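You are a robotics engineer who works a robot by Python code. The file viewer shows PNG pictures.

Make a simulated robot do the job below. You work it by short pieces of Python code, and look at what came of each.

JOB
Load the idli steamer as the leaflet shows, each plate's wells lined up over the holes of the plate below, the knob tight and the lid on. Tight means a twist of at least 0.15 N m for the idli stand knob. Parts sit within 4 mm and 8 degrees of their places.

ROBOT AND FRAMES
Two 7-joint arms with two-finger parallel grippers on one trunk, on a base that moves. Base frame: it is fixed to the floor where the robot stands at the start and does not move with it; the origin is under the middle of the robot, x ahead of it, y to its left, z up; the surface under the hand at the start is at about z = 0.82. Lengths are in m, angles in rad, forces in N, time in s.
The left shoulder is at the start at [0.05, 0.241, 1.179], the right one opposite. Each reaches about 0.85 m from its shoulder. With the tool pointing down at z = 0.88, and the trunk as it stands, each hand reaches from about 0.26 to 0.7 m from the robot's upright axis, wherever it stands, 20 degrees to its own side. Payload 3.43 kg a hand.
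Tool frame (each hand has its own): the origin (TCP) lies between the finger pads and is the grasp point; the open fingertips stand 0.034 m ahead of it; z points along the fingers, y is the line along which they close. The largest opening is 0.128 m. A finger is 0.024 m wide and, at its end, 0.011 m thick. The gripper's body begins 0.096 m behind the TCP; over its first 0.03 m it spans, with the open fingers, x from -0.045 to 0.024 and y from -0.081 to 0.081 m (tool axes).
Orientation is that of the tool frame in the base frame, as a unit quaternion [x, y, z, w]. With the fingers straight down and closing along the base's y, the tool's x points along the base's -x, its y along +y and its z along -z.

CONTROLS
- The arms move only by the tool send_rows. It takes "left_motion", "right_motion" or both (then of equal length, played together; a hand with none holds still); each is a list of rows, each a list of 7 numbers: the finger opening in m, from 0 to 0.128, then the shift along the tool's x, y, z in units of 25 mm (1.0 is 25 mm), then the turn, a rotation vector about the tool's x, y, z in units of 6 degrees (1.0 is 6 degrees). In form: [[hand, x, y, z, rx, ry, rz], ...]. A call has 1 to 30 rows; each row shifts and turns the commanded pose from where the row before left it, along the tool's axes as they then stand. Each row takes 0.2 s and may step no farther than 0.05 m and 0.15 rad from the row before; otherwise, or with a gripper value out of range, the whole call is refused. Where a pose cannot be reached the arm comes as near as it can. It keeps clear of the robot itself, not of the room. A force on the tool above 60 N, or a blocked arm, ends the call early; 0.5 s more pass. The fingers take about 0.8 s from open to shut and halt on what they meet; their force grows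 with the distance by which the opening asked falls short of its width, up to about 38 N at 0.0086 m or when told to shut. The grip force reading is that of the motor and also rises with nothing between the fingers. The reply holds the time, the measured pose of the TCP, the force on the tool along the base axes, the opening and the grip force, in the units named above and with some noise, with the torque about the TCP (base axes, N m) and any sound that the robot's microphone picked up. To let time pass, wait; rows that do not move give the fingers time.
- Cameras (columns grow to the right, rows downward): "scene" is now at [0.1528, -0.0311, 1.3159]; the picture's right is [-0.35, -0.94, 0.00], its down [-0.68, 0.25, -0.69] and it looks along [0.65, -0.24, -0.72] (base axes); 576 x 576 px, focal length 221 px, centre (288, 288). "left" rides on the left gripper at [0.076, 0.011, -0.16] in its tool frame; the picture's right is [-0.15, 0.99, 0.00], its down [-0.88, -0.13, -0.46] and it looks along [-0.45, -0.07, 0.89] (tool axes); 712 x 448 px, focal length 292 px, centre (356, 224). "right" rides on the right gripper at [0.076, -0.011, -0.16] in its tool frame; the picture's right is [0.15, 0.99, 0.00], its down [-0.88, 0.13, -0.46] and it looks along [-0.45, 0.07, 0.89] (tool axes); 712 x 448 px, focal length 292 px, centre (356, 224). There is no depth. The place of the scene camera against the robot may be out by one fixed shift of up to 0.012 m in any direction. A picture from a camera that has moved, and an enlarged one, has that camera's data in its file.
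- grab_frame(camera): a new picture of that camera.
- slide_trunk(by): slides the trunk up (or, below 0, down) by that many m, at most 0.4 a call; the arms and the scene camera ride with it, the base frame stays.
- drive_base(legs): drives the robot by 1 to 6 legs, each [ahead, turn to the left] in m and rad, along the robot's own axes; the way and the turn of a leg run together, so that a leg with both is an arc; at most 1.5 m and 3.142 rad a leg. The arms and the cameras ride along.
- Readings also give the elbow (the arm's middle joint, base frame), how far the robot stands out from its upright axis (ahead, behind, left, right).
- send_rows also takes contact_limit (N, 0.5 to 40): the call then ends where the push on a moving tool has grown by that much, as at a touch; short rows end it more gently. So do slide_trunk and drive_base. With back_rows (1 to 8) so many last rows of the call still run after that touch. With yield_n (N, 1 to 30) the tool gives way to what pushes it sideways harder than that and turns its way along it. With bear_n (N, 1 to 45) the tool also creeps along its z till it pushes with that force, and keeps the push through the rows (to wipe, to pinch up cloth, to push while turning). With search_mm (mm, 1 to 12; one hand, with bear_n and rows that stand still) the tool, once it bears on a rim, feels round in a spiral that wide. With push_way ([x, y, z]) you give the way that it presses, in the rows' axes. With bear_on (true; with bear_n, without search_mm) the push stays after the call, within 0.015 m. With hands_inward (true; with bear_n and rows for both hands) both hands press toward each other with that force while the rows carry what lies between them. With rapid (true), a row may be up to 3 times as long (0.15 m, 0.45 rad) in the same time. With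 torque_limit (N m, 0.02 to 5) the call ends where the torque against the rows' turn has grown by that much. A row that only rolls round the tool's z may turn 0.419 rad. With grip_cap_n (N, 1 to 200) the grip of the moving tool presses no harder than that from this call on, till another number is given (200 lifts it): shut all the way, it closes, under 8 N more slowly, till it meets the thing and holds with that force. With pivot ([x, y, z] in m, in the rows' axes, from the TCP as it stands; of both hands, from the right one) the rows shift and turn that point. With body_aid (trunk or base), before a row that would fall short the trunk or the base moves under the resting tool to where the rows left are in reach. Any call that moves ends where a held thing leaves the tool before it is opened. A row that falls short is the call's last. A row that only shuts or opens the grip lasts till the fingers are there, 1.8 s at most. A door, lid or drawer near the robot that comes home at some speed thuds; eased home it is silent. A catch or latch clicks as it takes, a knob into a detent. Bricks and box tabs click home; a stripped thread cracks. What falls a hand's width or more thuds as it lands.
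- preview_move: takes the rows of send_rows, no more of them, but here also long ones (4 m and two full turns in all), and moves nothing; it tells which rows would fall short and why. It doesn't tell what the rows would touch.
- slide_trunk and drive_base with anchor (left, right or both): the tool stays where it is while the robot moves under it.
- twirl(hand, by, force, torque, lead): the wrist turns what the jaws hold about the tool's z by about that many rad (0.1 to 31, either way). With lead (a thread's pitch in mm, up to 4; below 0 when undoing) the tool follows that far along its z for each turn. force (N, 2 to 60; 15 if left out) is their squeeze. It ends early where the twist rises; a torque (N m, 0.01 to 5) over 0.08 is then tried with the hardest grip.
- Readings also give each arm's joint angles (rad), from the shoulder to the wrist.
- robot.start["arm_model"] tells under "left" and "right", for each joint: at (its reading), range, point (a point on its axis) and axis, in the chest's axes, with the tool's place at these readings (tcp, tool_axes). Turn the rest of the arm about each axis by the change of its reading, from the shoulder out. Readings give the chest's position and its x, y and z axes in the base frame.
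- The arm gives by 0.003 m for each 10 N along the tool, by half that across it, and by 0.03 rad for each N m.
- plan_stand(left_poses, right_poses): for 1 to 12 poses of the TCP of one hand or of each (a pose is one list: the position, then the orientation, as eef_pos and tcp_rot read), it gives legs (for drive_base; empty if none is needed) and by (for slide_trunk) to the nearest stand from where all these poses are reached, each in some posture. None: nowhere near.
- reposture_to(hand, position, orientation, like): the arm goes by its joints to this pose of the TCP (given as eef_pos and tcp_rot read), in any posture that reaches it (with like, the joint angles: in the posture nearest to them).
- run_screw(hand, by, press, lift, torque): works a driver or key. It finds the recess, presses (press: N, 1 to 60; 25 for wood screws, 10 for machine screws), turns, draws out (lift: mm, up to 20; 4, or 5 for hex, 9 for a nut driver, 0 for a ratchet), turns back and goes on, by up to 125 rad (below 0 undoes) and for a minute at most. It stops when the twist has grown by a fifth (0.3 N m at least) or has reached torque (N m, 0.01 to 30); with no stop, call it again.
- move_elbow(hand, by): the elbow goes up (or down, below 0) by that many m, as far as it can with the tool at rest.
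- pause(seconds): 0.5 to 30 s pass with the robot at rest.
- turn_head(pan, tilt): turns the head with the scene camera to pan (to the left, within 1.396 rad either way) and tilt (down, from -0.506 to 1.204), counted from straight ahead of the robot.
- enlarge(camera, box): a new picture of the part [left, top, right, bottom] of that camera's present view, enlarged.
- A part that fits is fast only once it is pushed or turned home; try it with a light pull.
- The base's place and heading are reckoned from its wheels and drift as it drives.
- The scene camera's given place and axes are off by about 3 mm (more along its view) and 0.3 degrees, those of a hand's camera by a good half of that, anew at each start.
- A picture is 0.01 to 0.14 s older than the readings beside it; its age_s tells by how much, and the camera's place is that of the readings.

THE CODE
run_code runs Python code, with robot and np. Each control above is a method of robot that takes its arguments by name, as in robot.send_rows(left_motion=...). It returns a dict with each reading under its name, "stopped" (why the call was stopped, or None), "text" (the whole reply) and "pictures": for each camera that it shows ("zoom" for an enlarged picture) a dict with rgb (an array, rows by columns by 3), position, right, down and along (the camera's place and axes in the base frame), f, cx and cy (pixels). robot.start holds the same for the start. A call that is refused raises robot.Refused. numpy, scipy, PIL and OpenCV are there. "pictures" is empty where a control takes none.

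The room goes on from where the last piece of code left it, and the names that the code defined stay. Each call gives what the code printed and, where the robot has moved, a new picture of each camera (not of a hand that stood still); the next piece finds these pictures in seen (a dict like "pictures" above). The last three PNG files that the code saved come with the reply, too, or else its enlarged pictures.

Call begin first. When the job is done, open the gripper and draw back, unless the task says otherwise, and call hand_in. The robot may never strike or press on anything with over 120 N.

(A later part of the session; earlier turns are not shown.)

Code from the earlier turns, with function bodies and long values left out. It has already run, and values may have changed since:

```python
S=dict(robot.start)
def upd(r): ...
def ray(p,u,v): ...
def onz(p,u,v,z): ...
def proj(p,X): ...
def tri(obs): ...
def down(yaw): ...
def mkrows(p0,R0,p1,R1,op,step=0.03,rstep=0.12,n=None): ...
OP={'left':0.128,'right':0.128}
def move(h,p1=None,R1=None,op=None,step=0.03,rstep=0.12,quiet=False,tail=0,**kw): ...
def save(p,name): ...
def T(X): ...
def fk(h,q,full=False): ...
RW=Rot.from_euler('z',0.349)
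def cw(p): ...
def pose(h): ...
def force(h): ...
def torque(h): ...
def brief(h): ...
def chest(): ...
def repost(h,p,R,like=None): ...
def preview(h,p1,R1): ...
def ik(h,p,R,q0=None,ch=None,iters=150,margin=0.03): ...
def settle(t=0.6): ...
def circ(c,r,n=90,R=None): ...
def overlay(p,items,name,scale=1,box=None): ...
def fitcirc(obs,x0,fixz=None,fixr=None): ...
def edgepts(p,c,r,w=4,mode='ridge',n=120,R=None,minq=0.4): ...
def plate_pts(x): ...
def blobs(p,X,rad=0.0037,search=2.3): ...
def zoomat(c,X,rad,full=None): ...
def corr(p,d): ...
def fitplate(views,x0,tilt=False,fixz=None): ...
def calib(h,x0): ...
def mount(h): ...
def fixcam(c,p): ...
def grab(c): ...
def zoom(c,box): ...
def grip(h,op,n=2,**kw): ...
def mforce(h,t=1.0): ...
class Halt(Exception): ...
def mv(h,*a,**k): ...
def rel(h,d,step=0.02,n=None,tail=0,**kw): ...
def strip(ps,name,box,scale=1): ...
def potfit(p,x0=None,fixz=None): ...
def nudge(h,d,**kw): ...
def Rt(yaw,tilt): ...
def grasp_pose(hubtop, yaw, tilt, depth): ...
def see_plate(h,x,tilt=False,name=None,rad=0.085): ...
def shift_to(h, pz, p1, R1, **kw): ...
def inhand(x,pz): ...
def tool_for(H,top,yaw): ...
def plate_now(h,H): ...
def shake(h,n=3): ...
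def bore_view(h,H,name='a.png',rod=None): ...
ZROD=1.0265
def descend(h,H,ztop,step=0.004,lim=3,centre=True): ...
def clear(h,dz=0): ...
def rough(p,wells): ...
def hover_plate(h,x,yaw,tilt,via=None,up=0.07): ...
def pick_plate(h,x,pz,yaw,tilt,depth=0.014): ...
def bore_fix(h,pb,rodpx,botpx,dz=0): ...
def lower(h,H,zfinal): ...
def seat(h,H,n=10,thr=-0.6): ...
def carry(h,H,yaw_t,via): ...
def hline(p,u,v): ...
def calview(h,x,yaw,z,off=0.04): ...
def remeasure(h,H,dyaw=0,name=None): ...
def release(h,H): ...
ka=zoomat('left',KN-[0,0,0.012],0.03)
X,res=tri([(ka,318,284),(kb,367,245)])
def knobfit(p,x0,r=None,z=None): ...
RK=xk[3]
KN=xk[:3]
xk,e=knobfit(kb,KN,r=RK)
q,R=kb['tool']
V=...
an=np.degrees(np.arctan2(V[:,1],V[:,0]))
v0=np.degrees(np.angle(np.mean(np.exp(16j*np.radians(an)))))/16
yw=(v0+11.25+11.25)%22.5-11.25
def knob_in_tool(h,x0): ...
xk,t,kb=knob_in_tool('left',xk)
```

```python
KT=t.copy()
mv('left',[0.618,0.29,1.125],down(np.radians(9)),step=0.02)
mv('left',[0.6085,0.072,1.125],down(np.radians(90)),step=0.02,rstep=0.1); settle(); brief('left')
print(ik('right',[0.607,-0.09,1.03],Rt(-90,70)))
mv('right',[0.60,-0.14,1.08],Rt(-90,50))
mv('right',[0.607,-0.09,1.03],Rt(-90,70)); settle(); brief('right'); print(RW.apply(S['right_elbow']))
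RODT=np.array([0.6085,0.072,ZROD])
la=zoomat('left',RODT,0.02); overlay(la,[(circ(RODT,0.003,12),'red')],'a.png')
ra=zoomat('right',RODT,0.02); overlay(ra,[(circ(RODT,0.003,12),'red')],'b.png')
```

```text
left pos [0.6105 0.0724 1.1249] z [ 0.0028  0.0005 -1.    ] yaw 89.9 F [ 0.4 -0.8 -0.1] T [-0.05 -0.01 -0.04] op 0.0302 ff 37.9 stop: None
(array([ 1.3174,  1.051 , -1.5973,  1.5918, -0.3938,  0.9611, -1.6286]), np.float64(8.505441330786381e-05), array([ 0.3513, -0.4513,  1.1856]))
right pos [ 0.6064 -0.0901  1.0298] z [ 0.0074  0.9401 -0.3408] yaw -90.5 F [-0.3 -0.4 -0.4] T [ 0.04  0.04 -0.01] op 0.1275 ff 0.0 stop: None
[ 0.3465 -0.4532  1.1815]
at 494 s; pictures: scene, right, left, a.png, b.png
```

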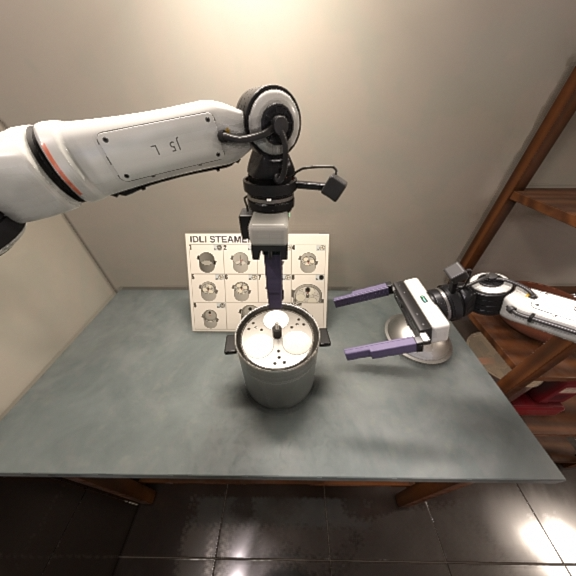

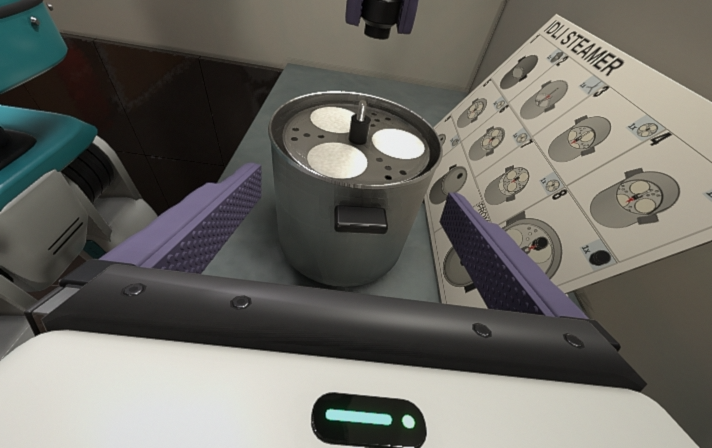

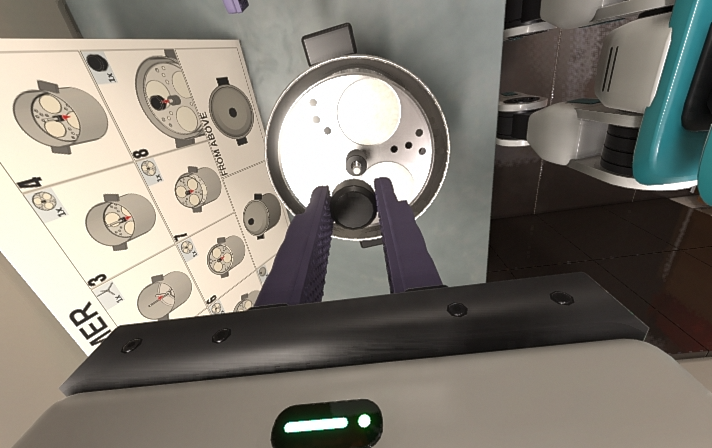

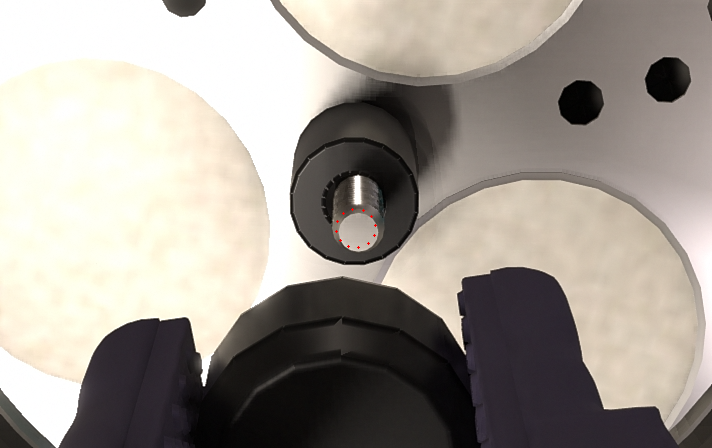

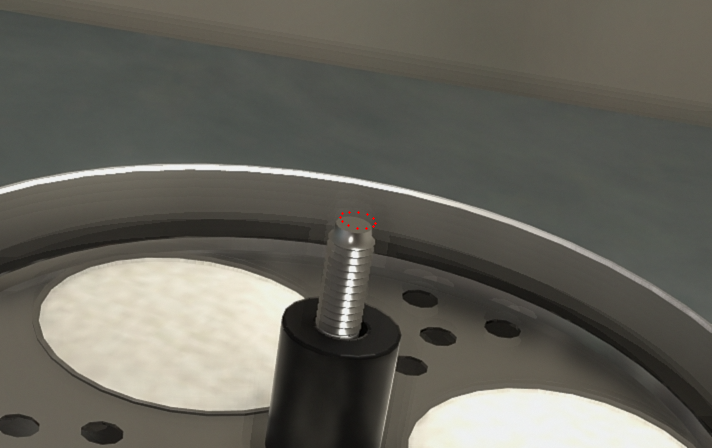

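```python
X,res=tri([(la,358,231),(ra,354,224)]);print(X,res)
rodL=onz(la,358,231,X[2]); q,R=la['tool']; print(rodL,q)
RODT=X
kb0=np.array([KT[0],KT[1],0.0417])
Rk=down(np.radians(90))
shift_to('left',la,rodL+[0,0,0.004]-Rk.apply(kb0),Rk,step=0.008,contact_limit=3); settle(1.0); brief('left')
def side(name='a.png',name2='b.png'):
    ra=zoomat('right',RODT+[0,0,0.004],0.02); p2=dict(ra); p2['rgb']=(255*(ra['rgb']/255.)**0.55).astype(np.uint8)
    overlay(p2,[],name,3,box=(236,90,476,330))
    sa=zoomat('scene',RODT+[0,0,0.004],0.02); u,v=proj(sa,RODT).astype(int); p2=dict(sa); p2['rgb']=(255*(sa['rgb']/255.)**0.55).astype(np.uint8)
    sa['box']=(u-90,v-100,u+90,v+80); overlay(p2,[],name2,4,box=sa['box'])
    return ra,sa
ra,sa=side()
```

```text
[0.6081 0.0727 1.0255] [0.0002 0.0002]
[0.6083 0.0727 1.0255] [0.6106 0.0721 1.1243]
left pos [0.6078 0.0726 1.0717] z [ 0.0028  0.0005 -1.    ] yaw 89.9 F [ 0.  -0.6 -0.5] T [-0.02  0.05 -0.02] op 0.0302 ff 37.9 stop: None
at 498 s; pictures: scene, left, a.png, b.png
```

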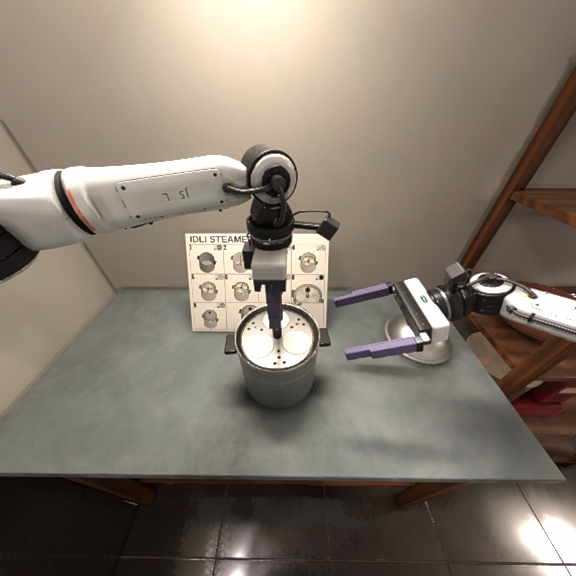

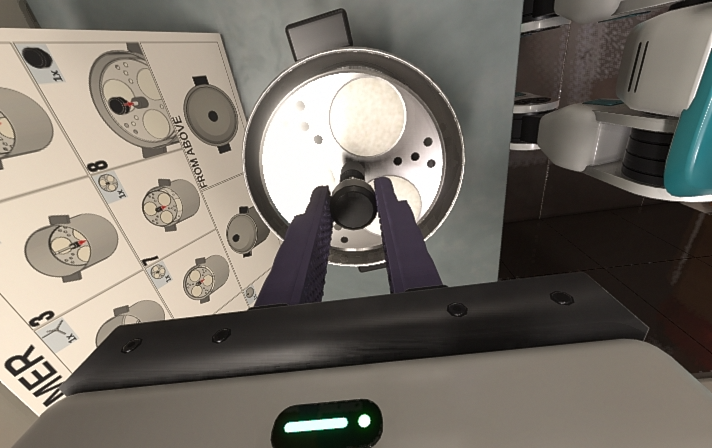

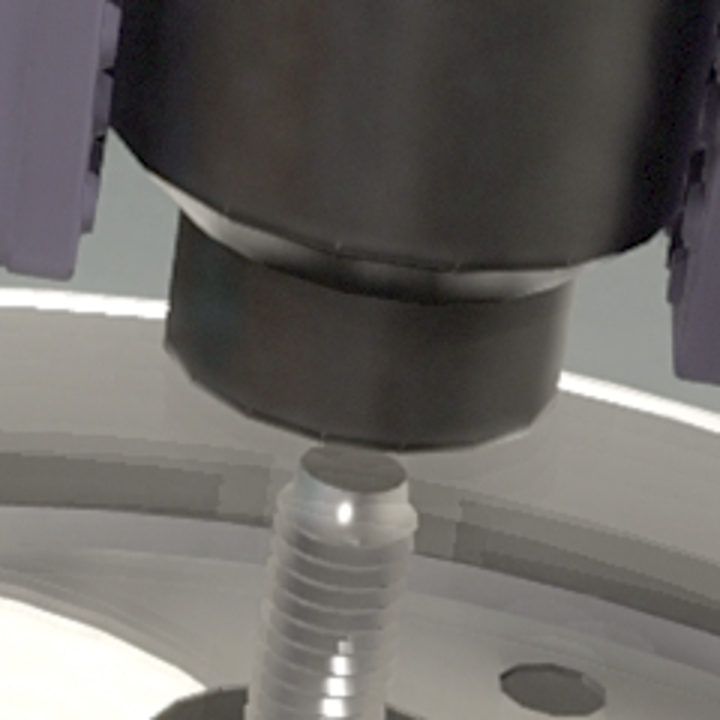

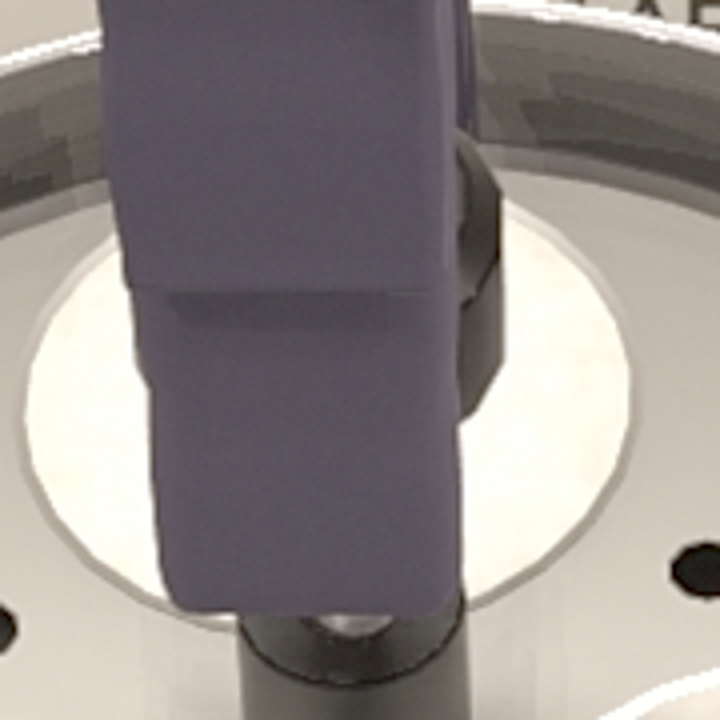

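```python
def roll(h,deg,dz=0,per=12,**kw):
    n=max(1,int(np.ceil(abs(deg)/per)))   # deg>0: clockwise seen from above (about tool z)
    rows=[[OP[h],0,0,dz/n/0.025,0,0,deg/n/6]]*n
    return upd(robot.send_rows(**{h+'_motion':rows},**kw))
roll('left',-90); settle(1.0); brief('left'); print(S['left_joint angles'])
ra,sa=side()
```

```text
left pos [0.6065 0.0738 1.0702] z [-0.0043  0.0013 -1.    ] yaw 180.0 F [ 1.   0.4 -0.1] T [ 0.02 -0.   -0.03] op 0.0301 ff 38.1 stop: None
[1.829, 0.234, -1.682, 1.435, -1.312, 1.557, 1.176]
at 501 s; pictures: scene, left, a.png, b.png
```

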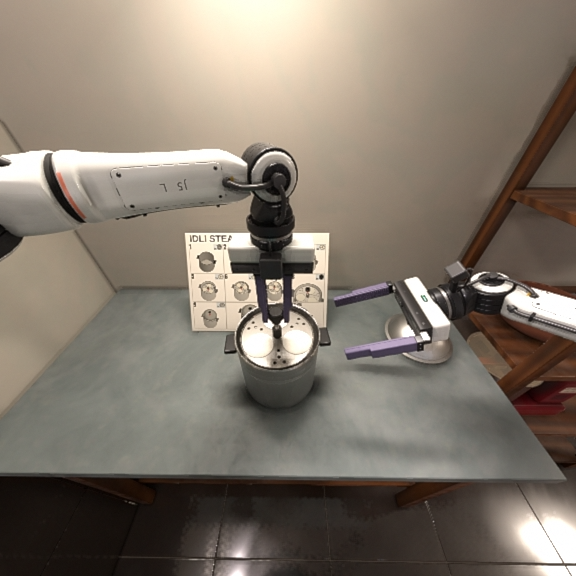

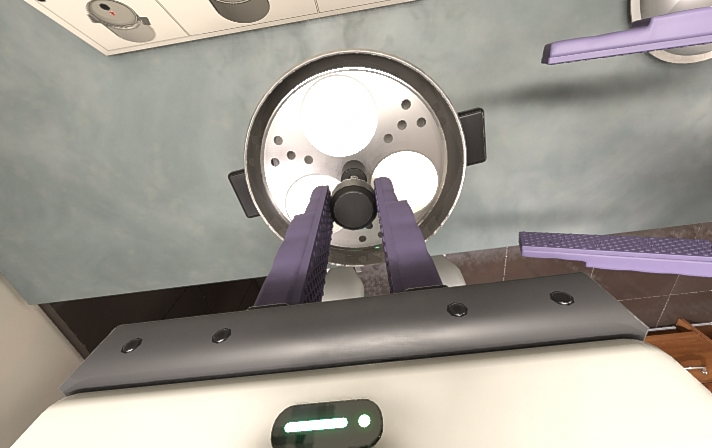

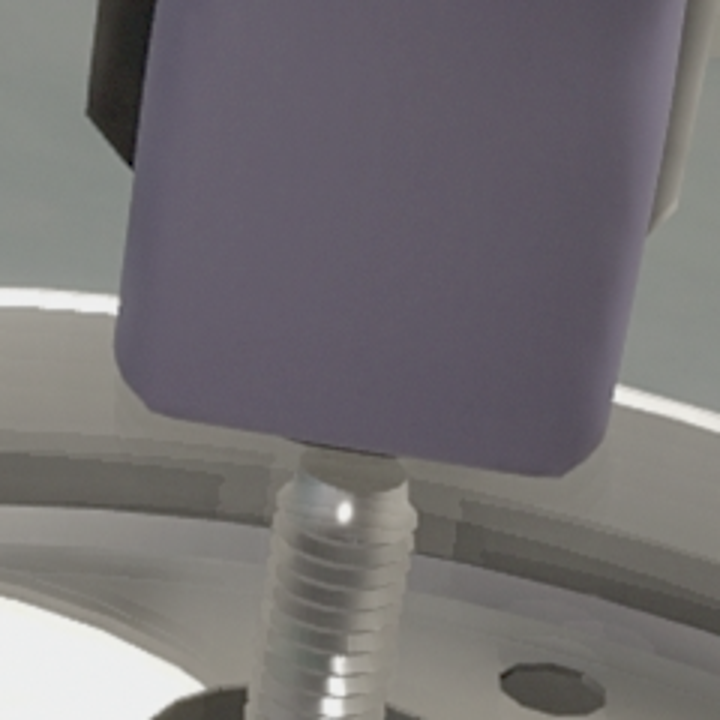

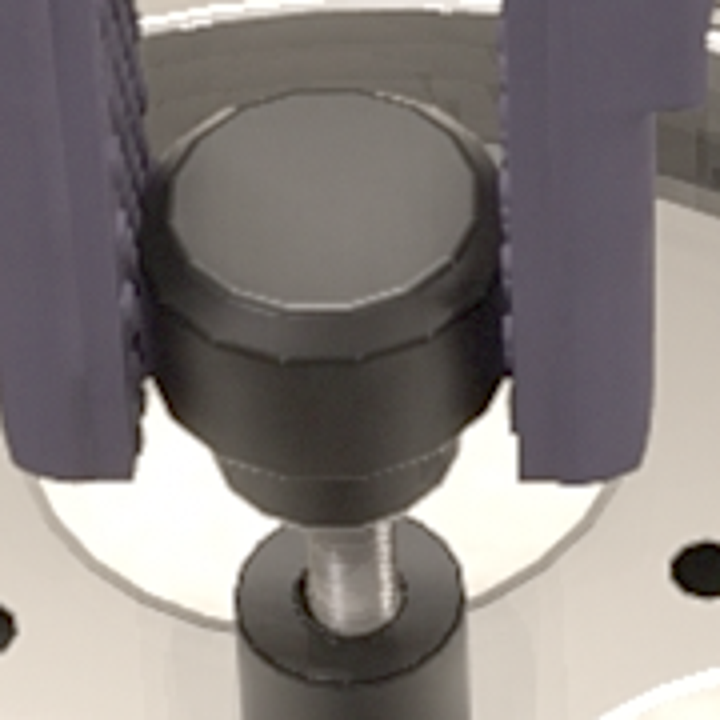

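```python
def lateral(p,px,ref,axis):
    # offset along 'axis' (0:u,1:v) of the ray through px from the vertical line through ref, in the plane through ref
    o,d=ray(p,*px); k=1-axis; X=o+d*(ref[k]-o[k])/d[k]; return X[axis],X[2]
fs=lambda uv:(uv[0]/4+sa['box'][0],uv[1]/4+sa['box'][1]); fr=lambda uv:(uv[0]/3+236,uv[1]/3+90)
print('scene rod',lateral(sa,fs((352.5,545)),RODT,1),lateral(sa,fs((355.5,597)),RODT,1),'neck',lateral(sa,fs((337,440)),RODT,1),'top',lateral(sa,fs((322,200)),RODT,1))
print('right rod',lateral(ra,fr((353,468)),RODT,0),lateral(ra,fr((317,700)),RODT,0),'head',lateral(ra,fr((382,160)),RODT,0))
nudge('left',[0.0006,-0.0009,-0.002]); settle(1.0); brief('left')
ra,sa=side()
```

```text
scene rod (np.float64(0.07412850710969371), np.float64(1.0061005612328942)) (np.float64(0.07408677388271885), np.float64(0.9988619002061612)) neck (np.float64(0.07504675842430075), np.float64(1.0202917372703735)) top (np.float64(0.07528557365913803), np.float64(1.0507955062993142))
right rod (np.float64(0.6079736406663817), np.float64(1.02535024992846)) (np.float64(0.6079804589828104), np.float64(1.0117434267694057)) head (np.float64(0.6069781453251395), np.float64(1.0419359600903315))
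left pos [0.6077 0.0721 1.0695] z [-0.0043  0.0013 -1.    ] yaw 180.0 F [ 0.1  0.4 -0.4] T [0.01 0.01 0.03] op 0.0301 ff 37.8 stop: None
at 502 s; pictures: scene, a.png, b.png
```

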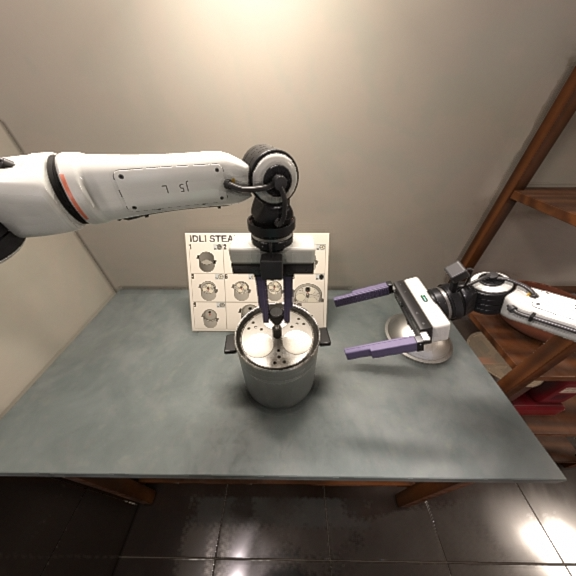

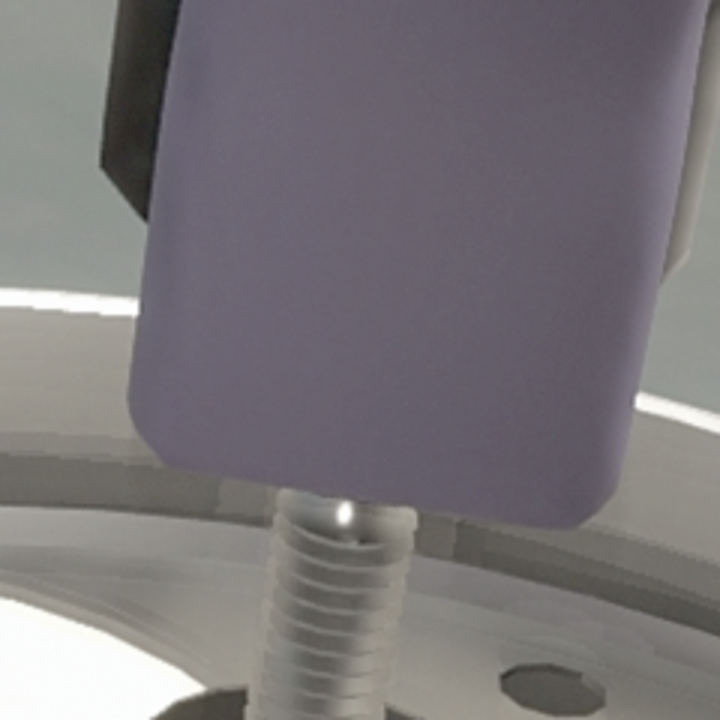

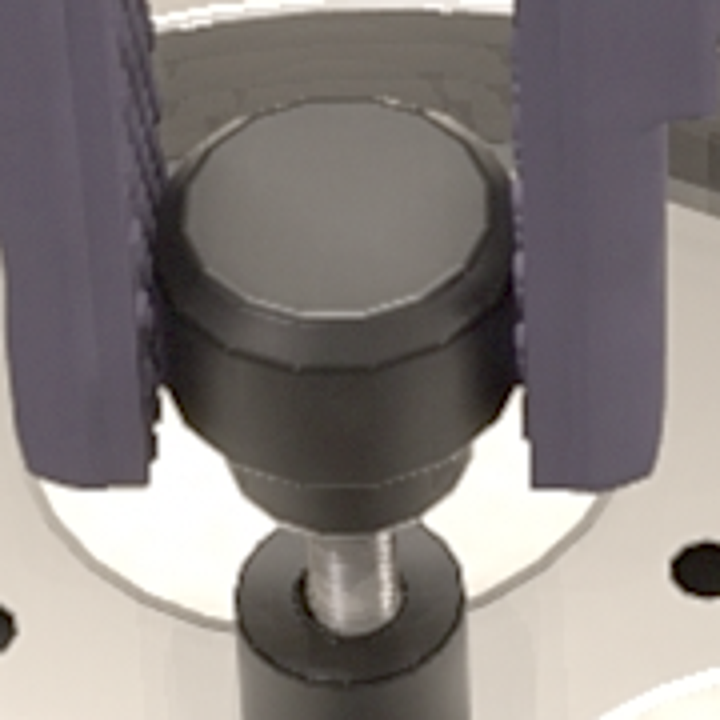

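```python
f0=mforce('left'); z0=pose('left')[0][2]
for i in range(24):
    nudge('left',[0,0,-0.001]); f=mforce('left',0.6); print(i+1,pose('left')[0],f.round(2))
    if np.linalg.norm(f-f0)>2.5: break
ra,sa=side()
```

```text
1 [0.6079 0.0723 1.0687] [0.27 0.29 0.18]
2 [0.6065 0.0726 1.0679] [0.1  0.02 0.06]
3 [0.6083 0.0731 1.0668] [ 0.37 -0.1  -0.33]
4 [0.6082 0.0715 1.0651] [ 0.02 -0.27 -0.16]
5 [0.6082 0.0724 1.0634] [-0.24 -0.26 -0.05]
6 [0.6085 0.0722 1.064 ] [ 0.03 -0.03  0.09]
7 [0.6065 0.0724 1.0628] [-0.05  0.01  0.01]
8 [0.6075 0.0718 1.0604] [ 0.05  0.17 -0.41]
9 [0.6074 0.073  1.0613] [ 0.05  0.02 -0.29]
10 [0.6076 0.0719 1.0587] [-0.25 -0.45 -0.44]
11 [0.6076 0.0722 1.0585] [-0.27 -0.29 -0.18]
12 [0.6082 0.0732 1.0567] [ 0.4  -0.17  0.15]
13 [0.6078 0.0733 1.0559] [ 0.25 -0.17  0.06]
14 [0.6086 0.0725 1.0546] [-0.2  -0.12 -0.14]
15 [0.6087 0.0725 1.0546] [ 0.19 -0.65 -0.26]
16 [0.6078 0.0724 1.0534] [-0.39 -0.74 -0.08]
17 [0.6078 0.0724 1.0534] [0.38 0.17 2.69]
at 522 s; pictures: scene, left, a.png, b.png
```

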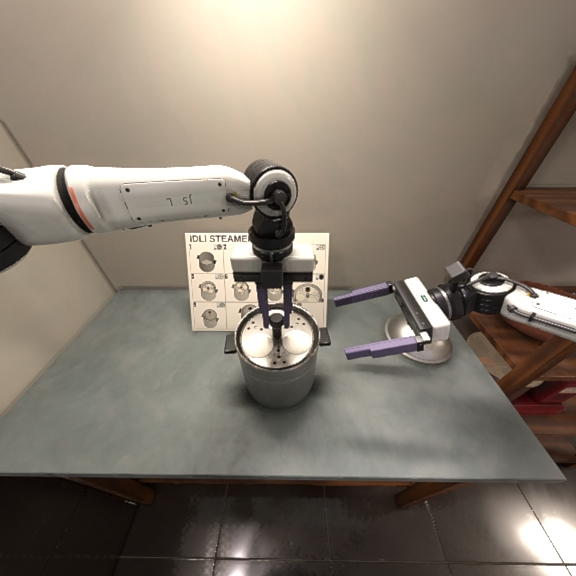

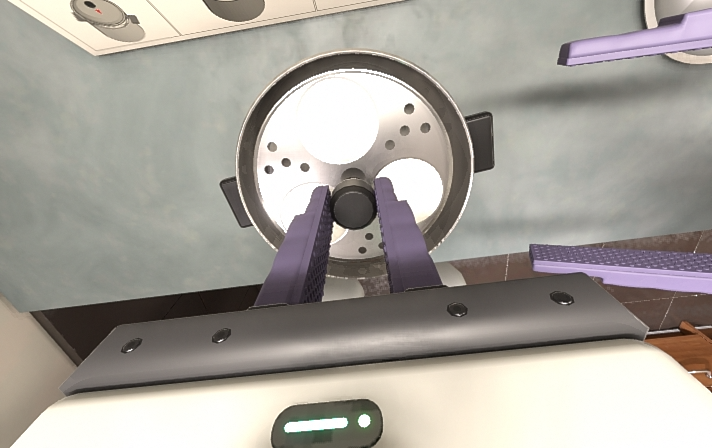

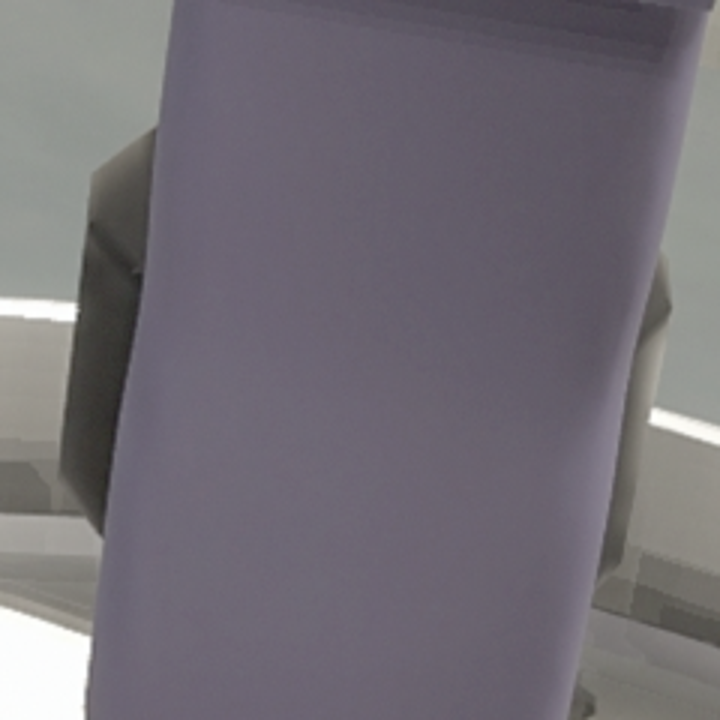

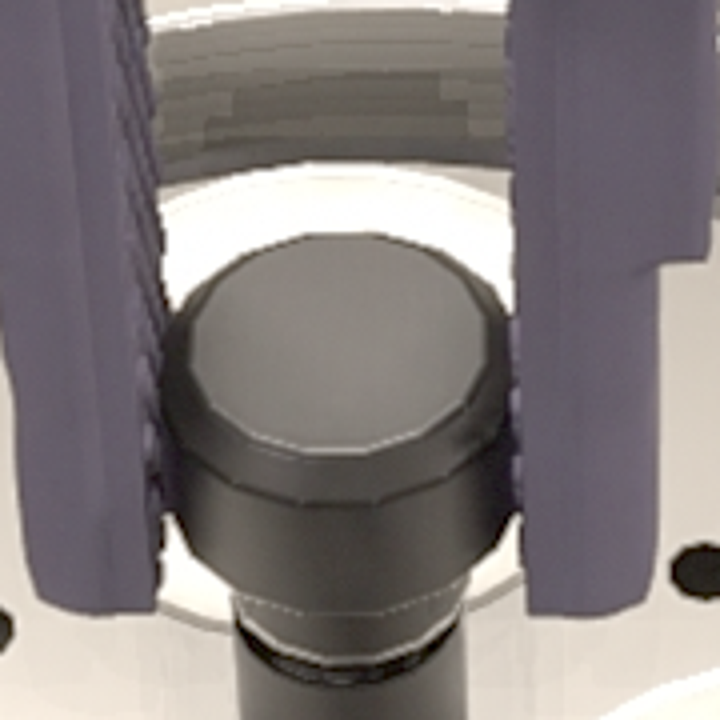

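```python
RG=np.array([0.608,0.0725,1.010])
def gapview(name='a.png'):
    ra=zoomat('right',RG+[0,0,0.01],0.02); p2=dict(ra); p2['rgb']=(255*(ra['rgb']/255.)**0.55).astype(np.uint8)
    overlay(p2,[],name,2,box=(206,50,506,400)); return ra
def topyaw(cam='right',y0=6.3,name=None):
    x=np.array([0.6087,0.0722,1.006,np.radians(y0)])
    if cam=='scene': x[:3]+=[0,0.0015,-0.010]
    pz=zoomat(cam,x[:3]-[0,0,0.025],0.085)
    for s in (3.0,2.3):
        d=blobs(pz,plate_pts(x),search=s)
        if len(d)<3: print('few',len(d)); save(pz,'c.png'); return None
        x,e=fitplate([(pz,d)],x)
    print(cam,'top plate',x[:3],'yaw %.2f'%np.degrees(x[3]),len(d),'%.2f'%e)
    if name: overlay(pz,[(plate_pts(x),'red')],name)
    return x
topyaw('scene',name='b.png')
r=roll('left',90,per=9,bear_n=4,torque_limit=0.12); print(r['text']); settle(); brief('left')
g1=gapview()
topyaw('scene',name='b.png')
```

```text
scene top plate [0.6037 0.0744 1.0041] yaw 6.38 11 0.21
clock: 524.2
left_eef_pos: [0.5957, -0.1399, 1.0531]
left_tcp_rot: [-0.576, 0.818, 0.0, 0.001]
left_ft_force: [0.4, 0.7, 2.3]
left_ft_torque: [0.02, 0.03, 0.01]
left_opening: 0.0301
left_finger_force: 38.4
left_joint angles: [1.733, 0.237, -1.606, 1.445, -1.417, 1.595, -0.368]
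left_elbow: [0.5666, 0.1592, 1.2777]
right_eef_pos: [0.5389, -0.292, 1.03]
right_tcp_rot: [0.674, 0.467, 0.47, -0.327]
right_ft_force: [0.1, 0.0, 0.1]
right_ft_torque: [-0.03, -0.01, -0.02]
right_opening: 0.1275
right_finger_force: 0.1
right_joint angles: [1.262, 1.052, -1.527, 1.597, -0.438, 0.962, -1.595]
right_elbow: [0.1725, -0.5464, 1.1764]
left joints allow a turn about the tool's z of: [2.618, -3.84]
trunk travel left (down, up): [-0.401, 0.0]
robot x, y, heading: [0.1385, -0.0005, -0.343]
stands out: [0.555, 0.28, 0.353, 0.562]
chest position: [0.138, -0.0015, 1.2309]
chest axes: [[0.9426, -0.3339, 0.0002], [0.3339, 0.9426, 0.0], [-0.0001, 0.0001, 1.0]]
head pan, tilt: [0.0, 0.7]
left pos [0.6076 0.0722 1.053 ] z [ 0.0011  0.0016 -1.    ] yaw 90.3 F [-0.2  0.5  2.8] T [0.04 0.04 0.01] op 0.0301 ff 38.1 stop: None
scene top plate [0.6038 0.0744 1.004 ] yaw 6.33 9 0.24
at 525 s; pictures: scene, left, a.png, b.png
```

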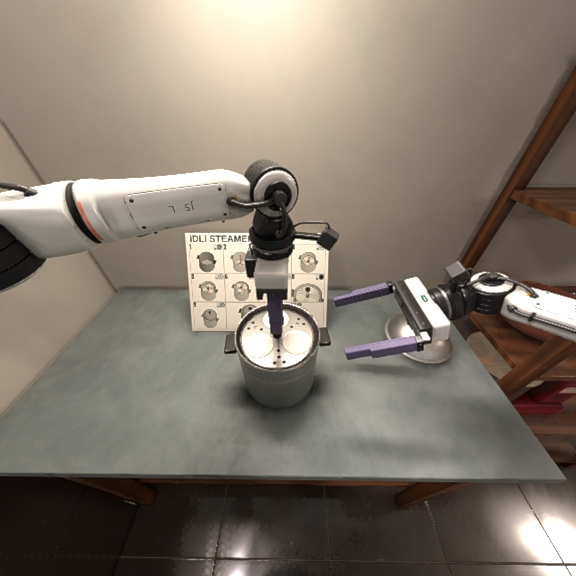

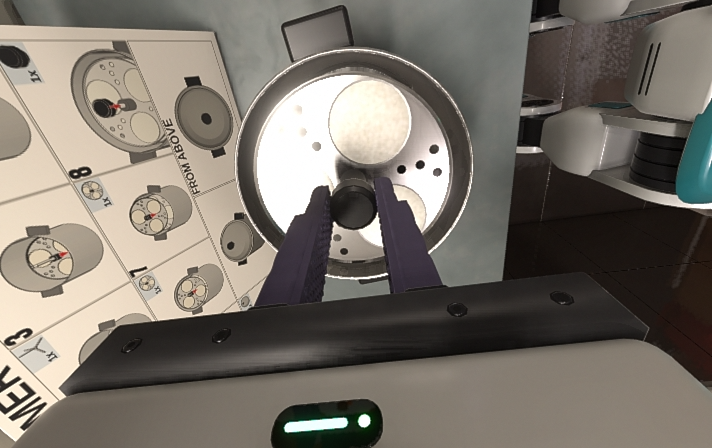

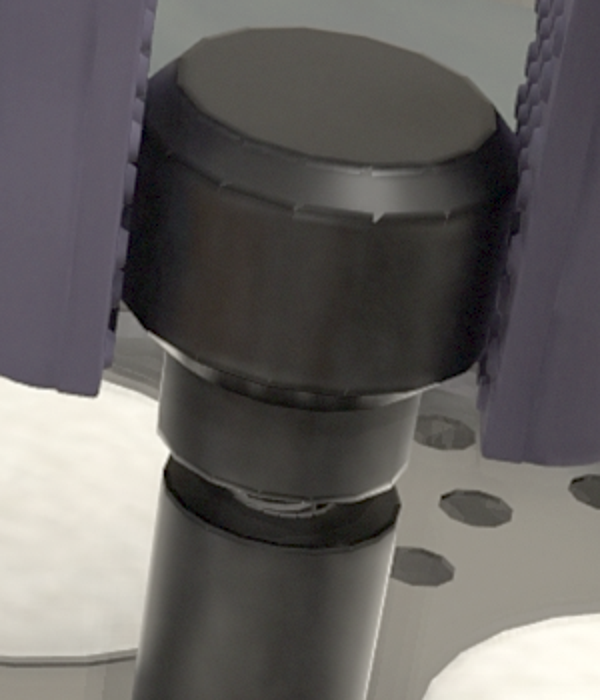

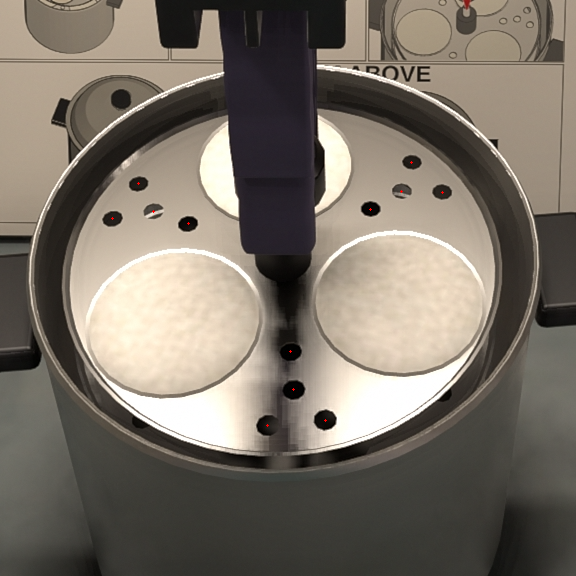

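```python
def yawnow(h):
    p,R=pose(h); y=R.apply([0,1,0]); return np.degrees(np.arctan2(-y[0],y[1]))
TURN=[90.0]
def turn(h,deg,lim=0.1,bear=4,per=9):
    y0=yawnow(h); r=roll(h,deg,per=per,bear_n=bear,torque_limit=lim); f=mforce(h,0.6)
    dy=(y0-yawnow(h)+20)%360-20; TURN[0]+=dy
    print('turned %.1f total %.0f'%(dy,TURN[0]),pose(h)[0],'F',f.round(1),'T',torque(h).round(2),'op',S[h+'_opening'],r['stopped'],[l for l in r['text'].split('\n') if 'heard' in l or 'reach' in l])
    return r
def regrip(h,back=180):
    f=mforce(h,0.5); nudge(h,[0,0,f[2]*0.0003])
    OP[h]=0.042; upd(robot.send_rows(**{h+'_motion':[[0.042,0,0,0,0,0,0]]*2}))
    r=roll(h,-back,per=20); assert not r['stopped'] and 'reach' not in r['text']; settle(0.6)
    OP[h]=0.0; upd(robot.send_rows(**{h+'_motion':[[0,0,0,0,0,0,0]]*3})); f=mforce(h,0.6); print('regrip',pose(h)[0],f.round(1),S[h+'_opening'])
    return f
gs=[g1]
for i in range(2):
    if turn('left',90)['stopped']: break
    regrip('left')
    if turn('left',90)['stopped']: break
    gs.append(gapview())
def gstrip(gs,name='a.png'):
    strip([dict(rgb=(255*(g['rgb']/255.)**0.55).astype(np.uint8)) for g in gs],name,(256,50,476,350),2)
gstrip(gs); topyaw('scene')
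```

```text
turned 90.1 total 180 [0.6079 0.0726 1.0524] F [0.2 0.1 3. ] T [ 0.02 -0.   -0.01] op 0.0301 None []
regrip [0.6076 0.0719 1.0513] [-0.2  0.8 -0.4] 0.0299
turned 90.0 total 270 [0.6079 0.0722 1.0509] F [-0.2  0.7  3.6] T [0.05 0.05 0.05] op 0.0299 None []
turned 89.7 total 360 [0.6069 0.0727 1.051 ] F [-0.3  1.2  5.8] T [0.04 0.09 0.  ] op 0.0299 None []
regrip [0.6083 0.0725 1.0515] [ 0.  -0.1 -0.1] 0.0301
turned 89.8 total 450 [0.608  0.0722 1.0512] F [-0.   1.   4.1] T [0.04 0.01 0.03] op 0.0301 None []
scene top plate [0.6037 0.0743 1.0043] yaw 6.34 11 0.27
at 551 s; pictures: scene, a.png
```

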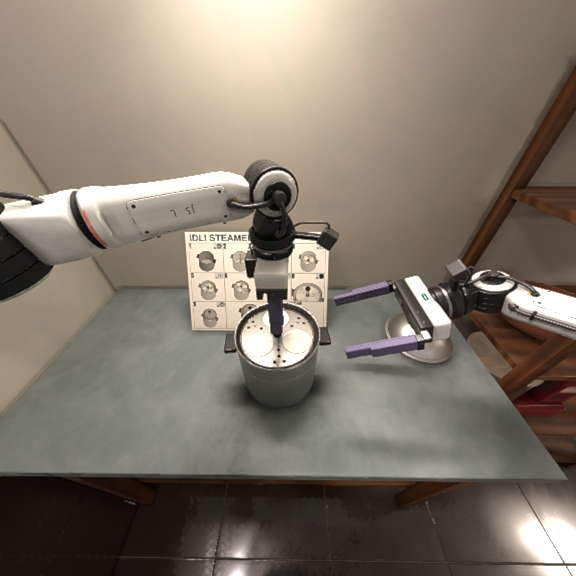

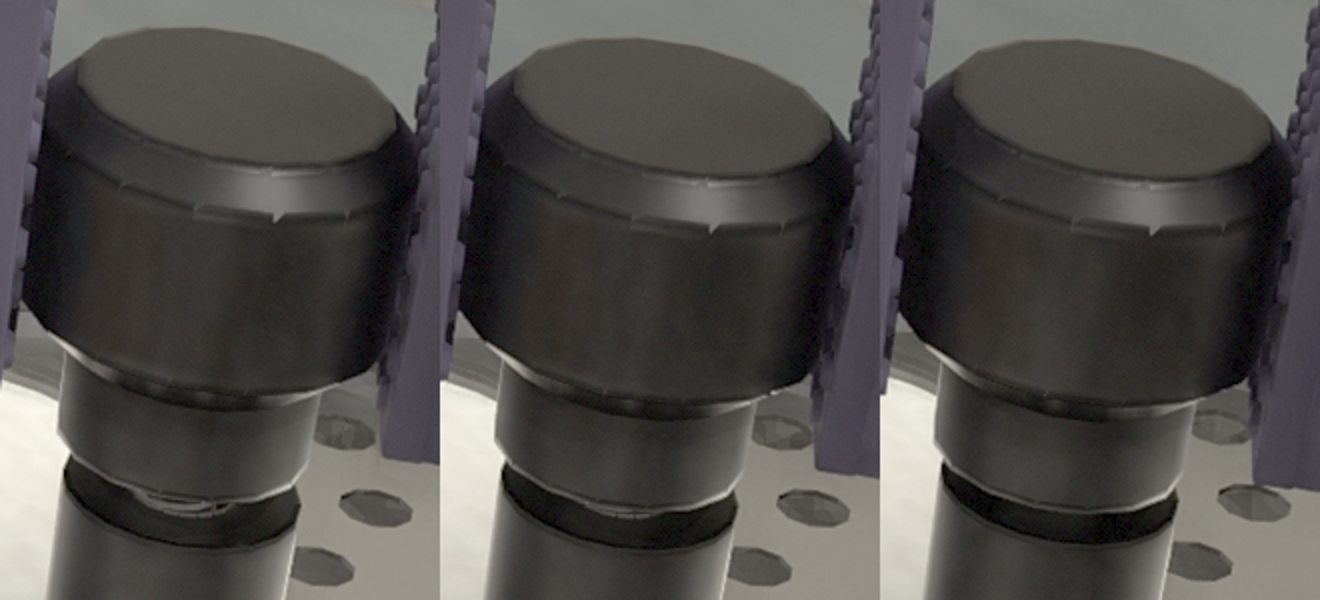

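```python
gs=[]
stop=False
for i in range(4):
    if turn('left',90)['stopped']: stop=True;break
    regrip('left')
    if turn('left',90)['stopped']: stop=True;break
    gs.append(gapview())
if stop: gs.append(gapview())
gstrip(gs[-3:]); topyaw('scene'); print(S['left_joint angles'])
```

```text
turned 90.1 total 540 [0.6077 0.0725 1.0509] F [-0.4  0.5  5.7] T [0.06 0.06 0.02] op 0.0301 None []
regrip [0.6074 0.0719 1.0504] [ 0.1 -0.3  0.1] 0.03
turned 89.9 total 630 [0.607  0.0715 1.0501] F [-0.   0.2  5.6] T [0.04 0.07 0.03] op 0.03 None []
turned 90.2 total 720 [0.6073 0.0734 1.0493] F [-0.3 -0.1  3.6] T [-0.01  0.05  0.  ] op 0.03 None []
regrip [0.6075 0.0722 1.0475] [-0.  -0.1  0.2] 0.0303
turned 90.4 total 810 [0.6075 0.0721 1.047 ] F [ 0.6 -1.3  4. ] T [0.02 0.02 0.04] op 0.0303 None []
turned 89.7 total 900 [0.6071 0.0724 1.0467] F [-2.4  0.7  3.4] T [ 0.    0.02 -0.02] op 0.0296 None []
regrip [0.6072 0.0731 1.0465] [-0.1 -0.1  0.2] 0.03
turned 89.8 total 990 [0.6071 0.0731 1.0462] F [0.1 0.3 3.7] T [0.04 0.07 0.02] op 0.03 None []
turned 90.0 total 1080 [0.6071 0.0732 1.0459] F [-0.4  0.3  4. ] T [0.04 0.05 0.  ] op 0.03 None []
regrip [0.6081 0.0712 1.0451] [ 0.1 -0.3  0.2] 0.03
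turned 90.0 total 1170 [0.608  0.0712 1.0448] F [ 0.2 -0.2  3.8] T [0.02 0.03 0.05] op 0.03 None []
scene top plate [0.6039 0.0744 1.0043] yaw 6.23 11 0.26
[1.628, 0.237, -1.48, 1.45, -1.529, 1.679, -0.361]
at 601 s; pictures: scene, left, a.png
```

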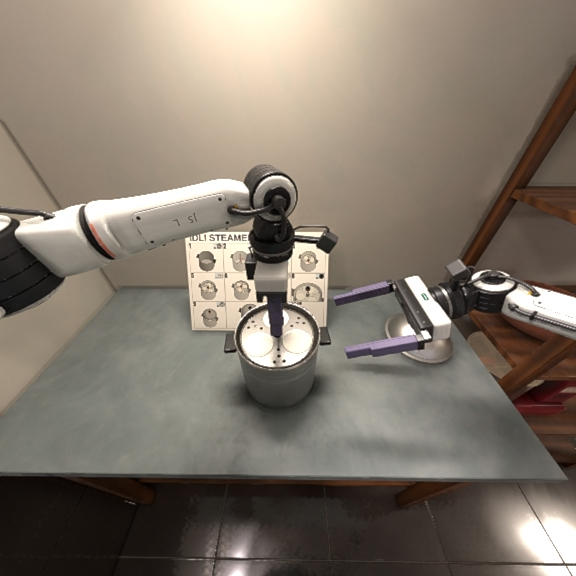

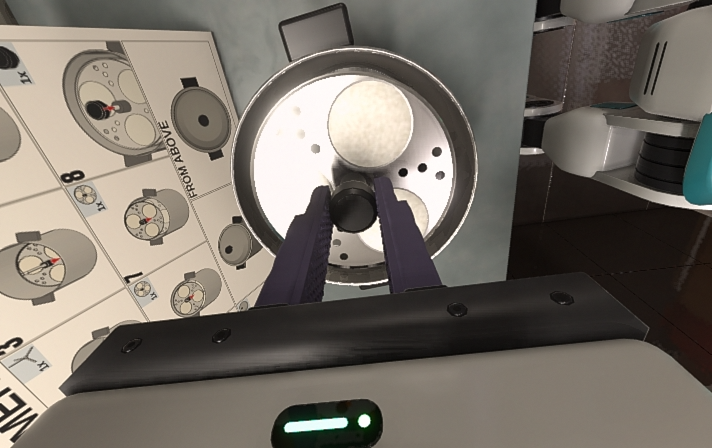

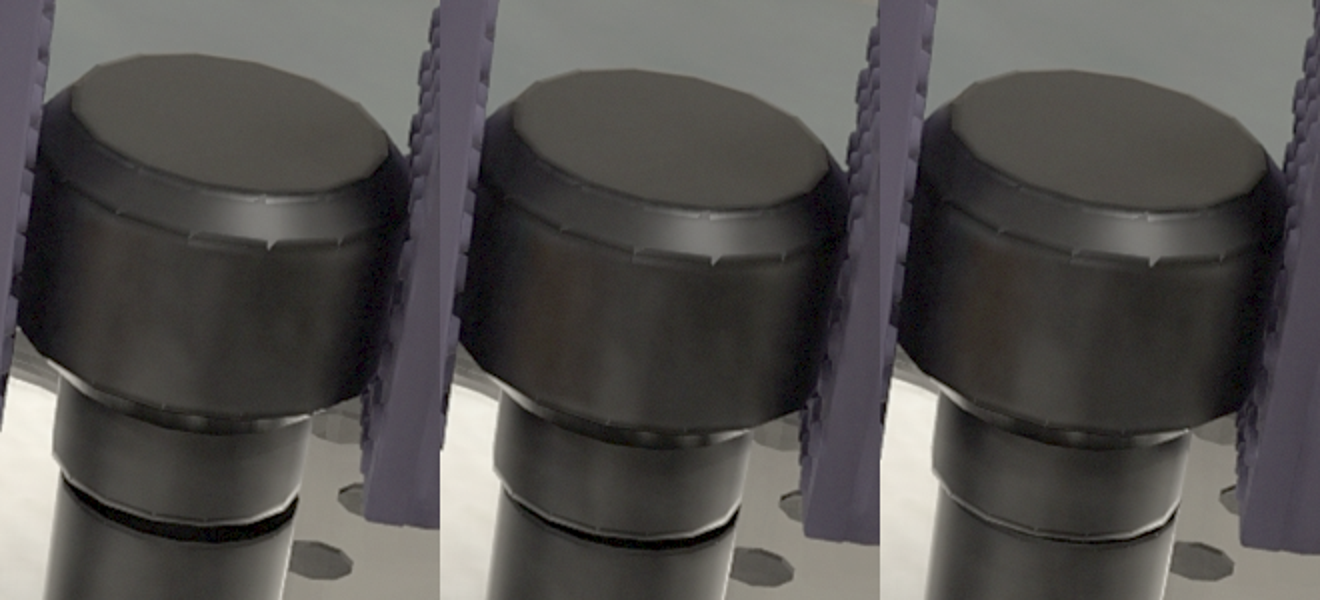

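```python
def mtorque(h,n=6):
    T=[]
    for i in range(n): settle(0.5); T.append(torque(h))
    return np.mean(T,0)
for i in range(3):
    r=turn('left',30,lim=0.1,bear=8,per=3); x=topyaw('scene')
    if r['stopped'] or abs(np.degrees(x[3])-6.3)>1: break
print(mtorque('left')); gstrip([gapview()])
```

```text
turned 29.7 total 1200 [0.608  0.0713 1.0446] F [0.4 0.4 9.5] T [0.02 0.16 0.  ] op 0.0299 None []
scene top plate [0.6039 0.0744 1.0042] yaw 6.26 12 0.26
turned 30.1 total 1230 [0.608  0.0714 1.0445] F [ 0.1 -1.6  7.6] T [0.05 0.07 0.02] op 0.0299 None []
scene top plate [0.6036 0.0744 1.0045] yaw 6.25 12 0.26
turned 29.9 total 1260 [0.608  0.0713 1.0444] F [0.1 0.1 9.5] T [0.08 0.03 0.03] op 0.0301 None []
scene top plate [0.6036 0.0744 1.0045] yaw 6.23 12 0.23
[0.0514 0.0684 0.    ]
at 613 s; pictures: scene, left, a.png
```

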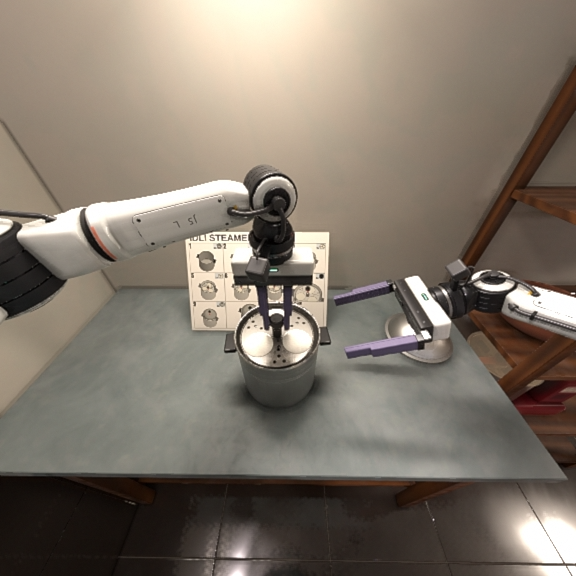

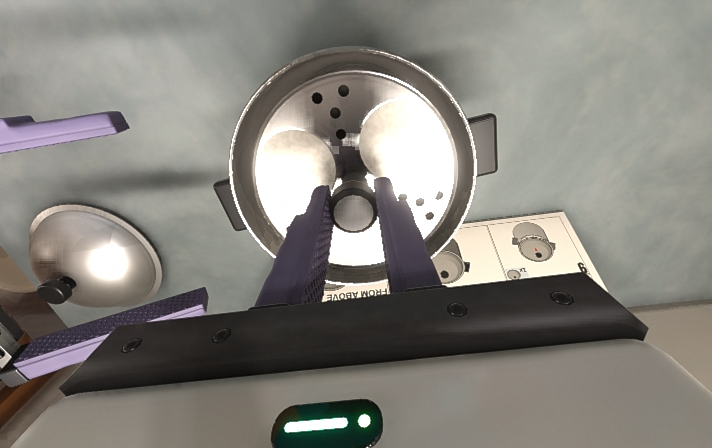

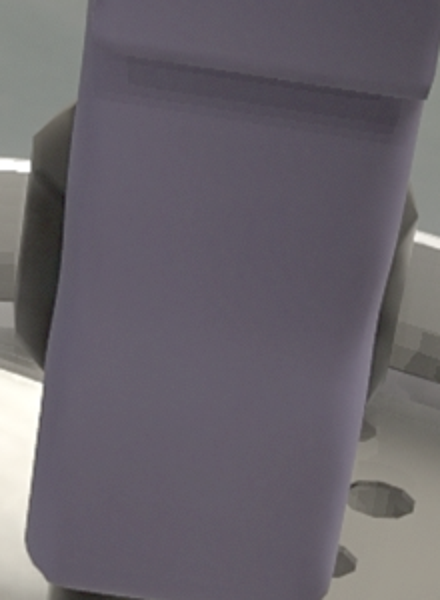

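```python
nudge('left',[0,0,0.002])
regrip('left')
for i in range(6):
    r=turn('left',30,lim=0.1,bear=8,per=3); x=topyaw('scene')
    if i==2: gs=[gapview()]
    if r['stopped'] or abs(np.degrees(x[3])-6.3)>1 or torque('left')[2]>0.09: break
print(mtorque('left')); gstrip(gs[-1:]+[gapview()])
```

```text
regrip [0.6091 0.0727 1.042 ] [ 2.7 -0.7 -0. ] 0.0295
turned 29.8 total 1289 [0.6088 0.0726 1.0416] F [1.  0.7 7.8] T [0.03 0.07 0.01] op 0.029 None []
scene top plate [0.6035 0.0743 1.0045] yaw 6.25 11 0.25
turned 29.8 total 1319 [0.6077 0.0721 1.0425] F [ 0.8 -1.4  9. ] T [0.06 0.09 0.01] op 0.029 None []
scene top plate [0.6036 0.0743 1.0043] yaw 6.32 11 0.26
turned 30.1 total 1349 [0.6074 0.0722 1.0424] F [ 1.1 -1.5  9.1] T [0.04 0.07 0.06] op 0.029 None []
scene top plate [0.6036 0.0745 1.0044] yaw 6.17 11 0.28
turned 30.1 total 1379 [0.6073 0.0722 1.0423] F [-1.4 -0.9  9.1] T [0.08 0.07 0.01] op 0.029 None []
scene top plate [0.6038 0.0746 1.0042] yaw 6.20 12 0.25
turned 29.8 total 1409 [0.6073 0.0723 1.0422] F [-1.8  1.   7.3] T [-0.02  0.06  0.01] op 0.029 None []
scene top plate [0.6035 0.0745 1.0046] yaw 6.20 12 0.23
turned 30.3 total 1439 [0.6072 0.0724 1.0421] F [-1.3  1.   9.4] T [0.05 0.08 0.03] op 0.029 None []
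scene top plate [0.6036 0.0745 1.0044] yaw 5.84 12 0.22
[0.0407 0.0733 0.005 ]
at 641 s; pictures: scene, a.png
```

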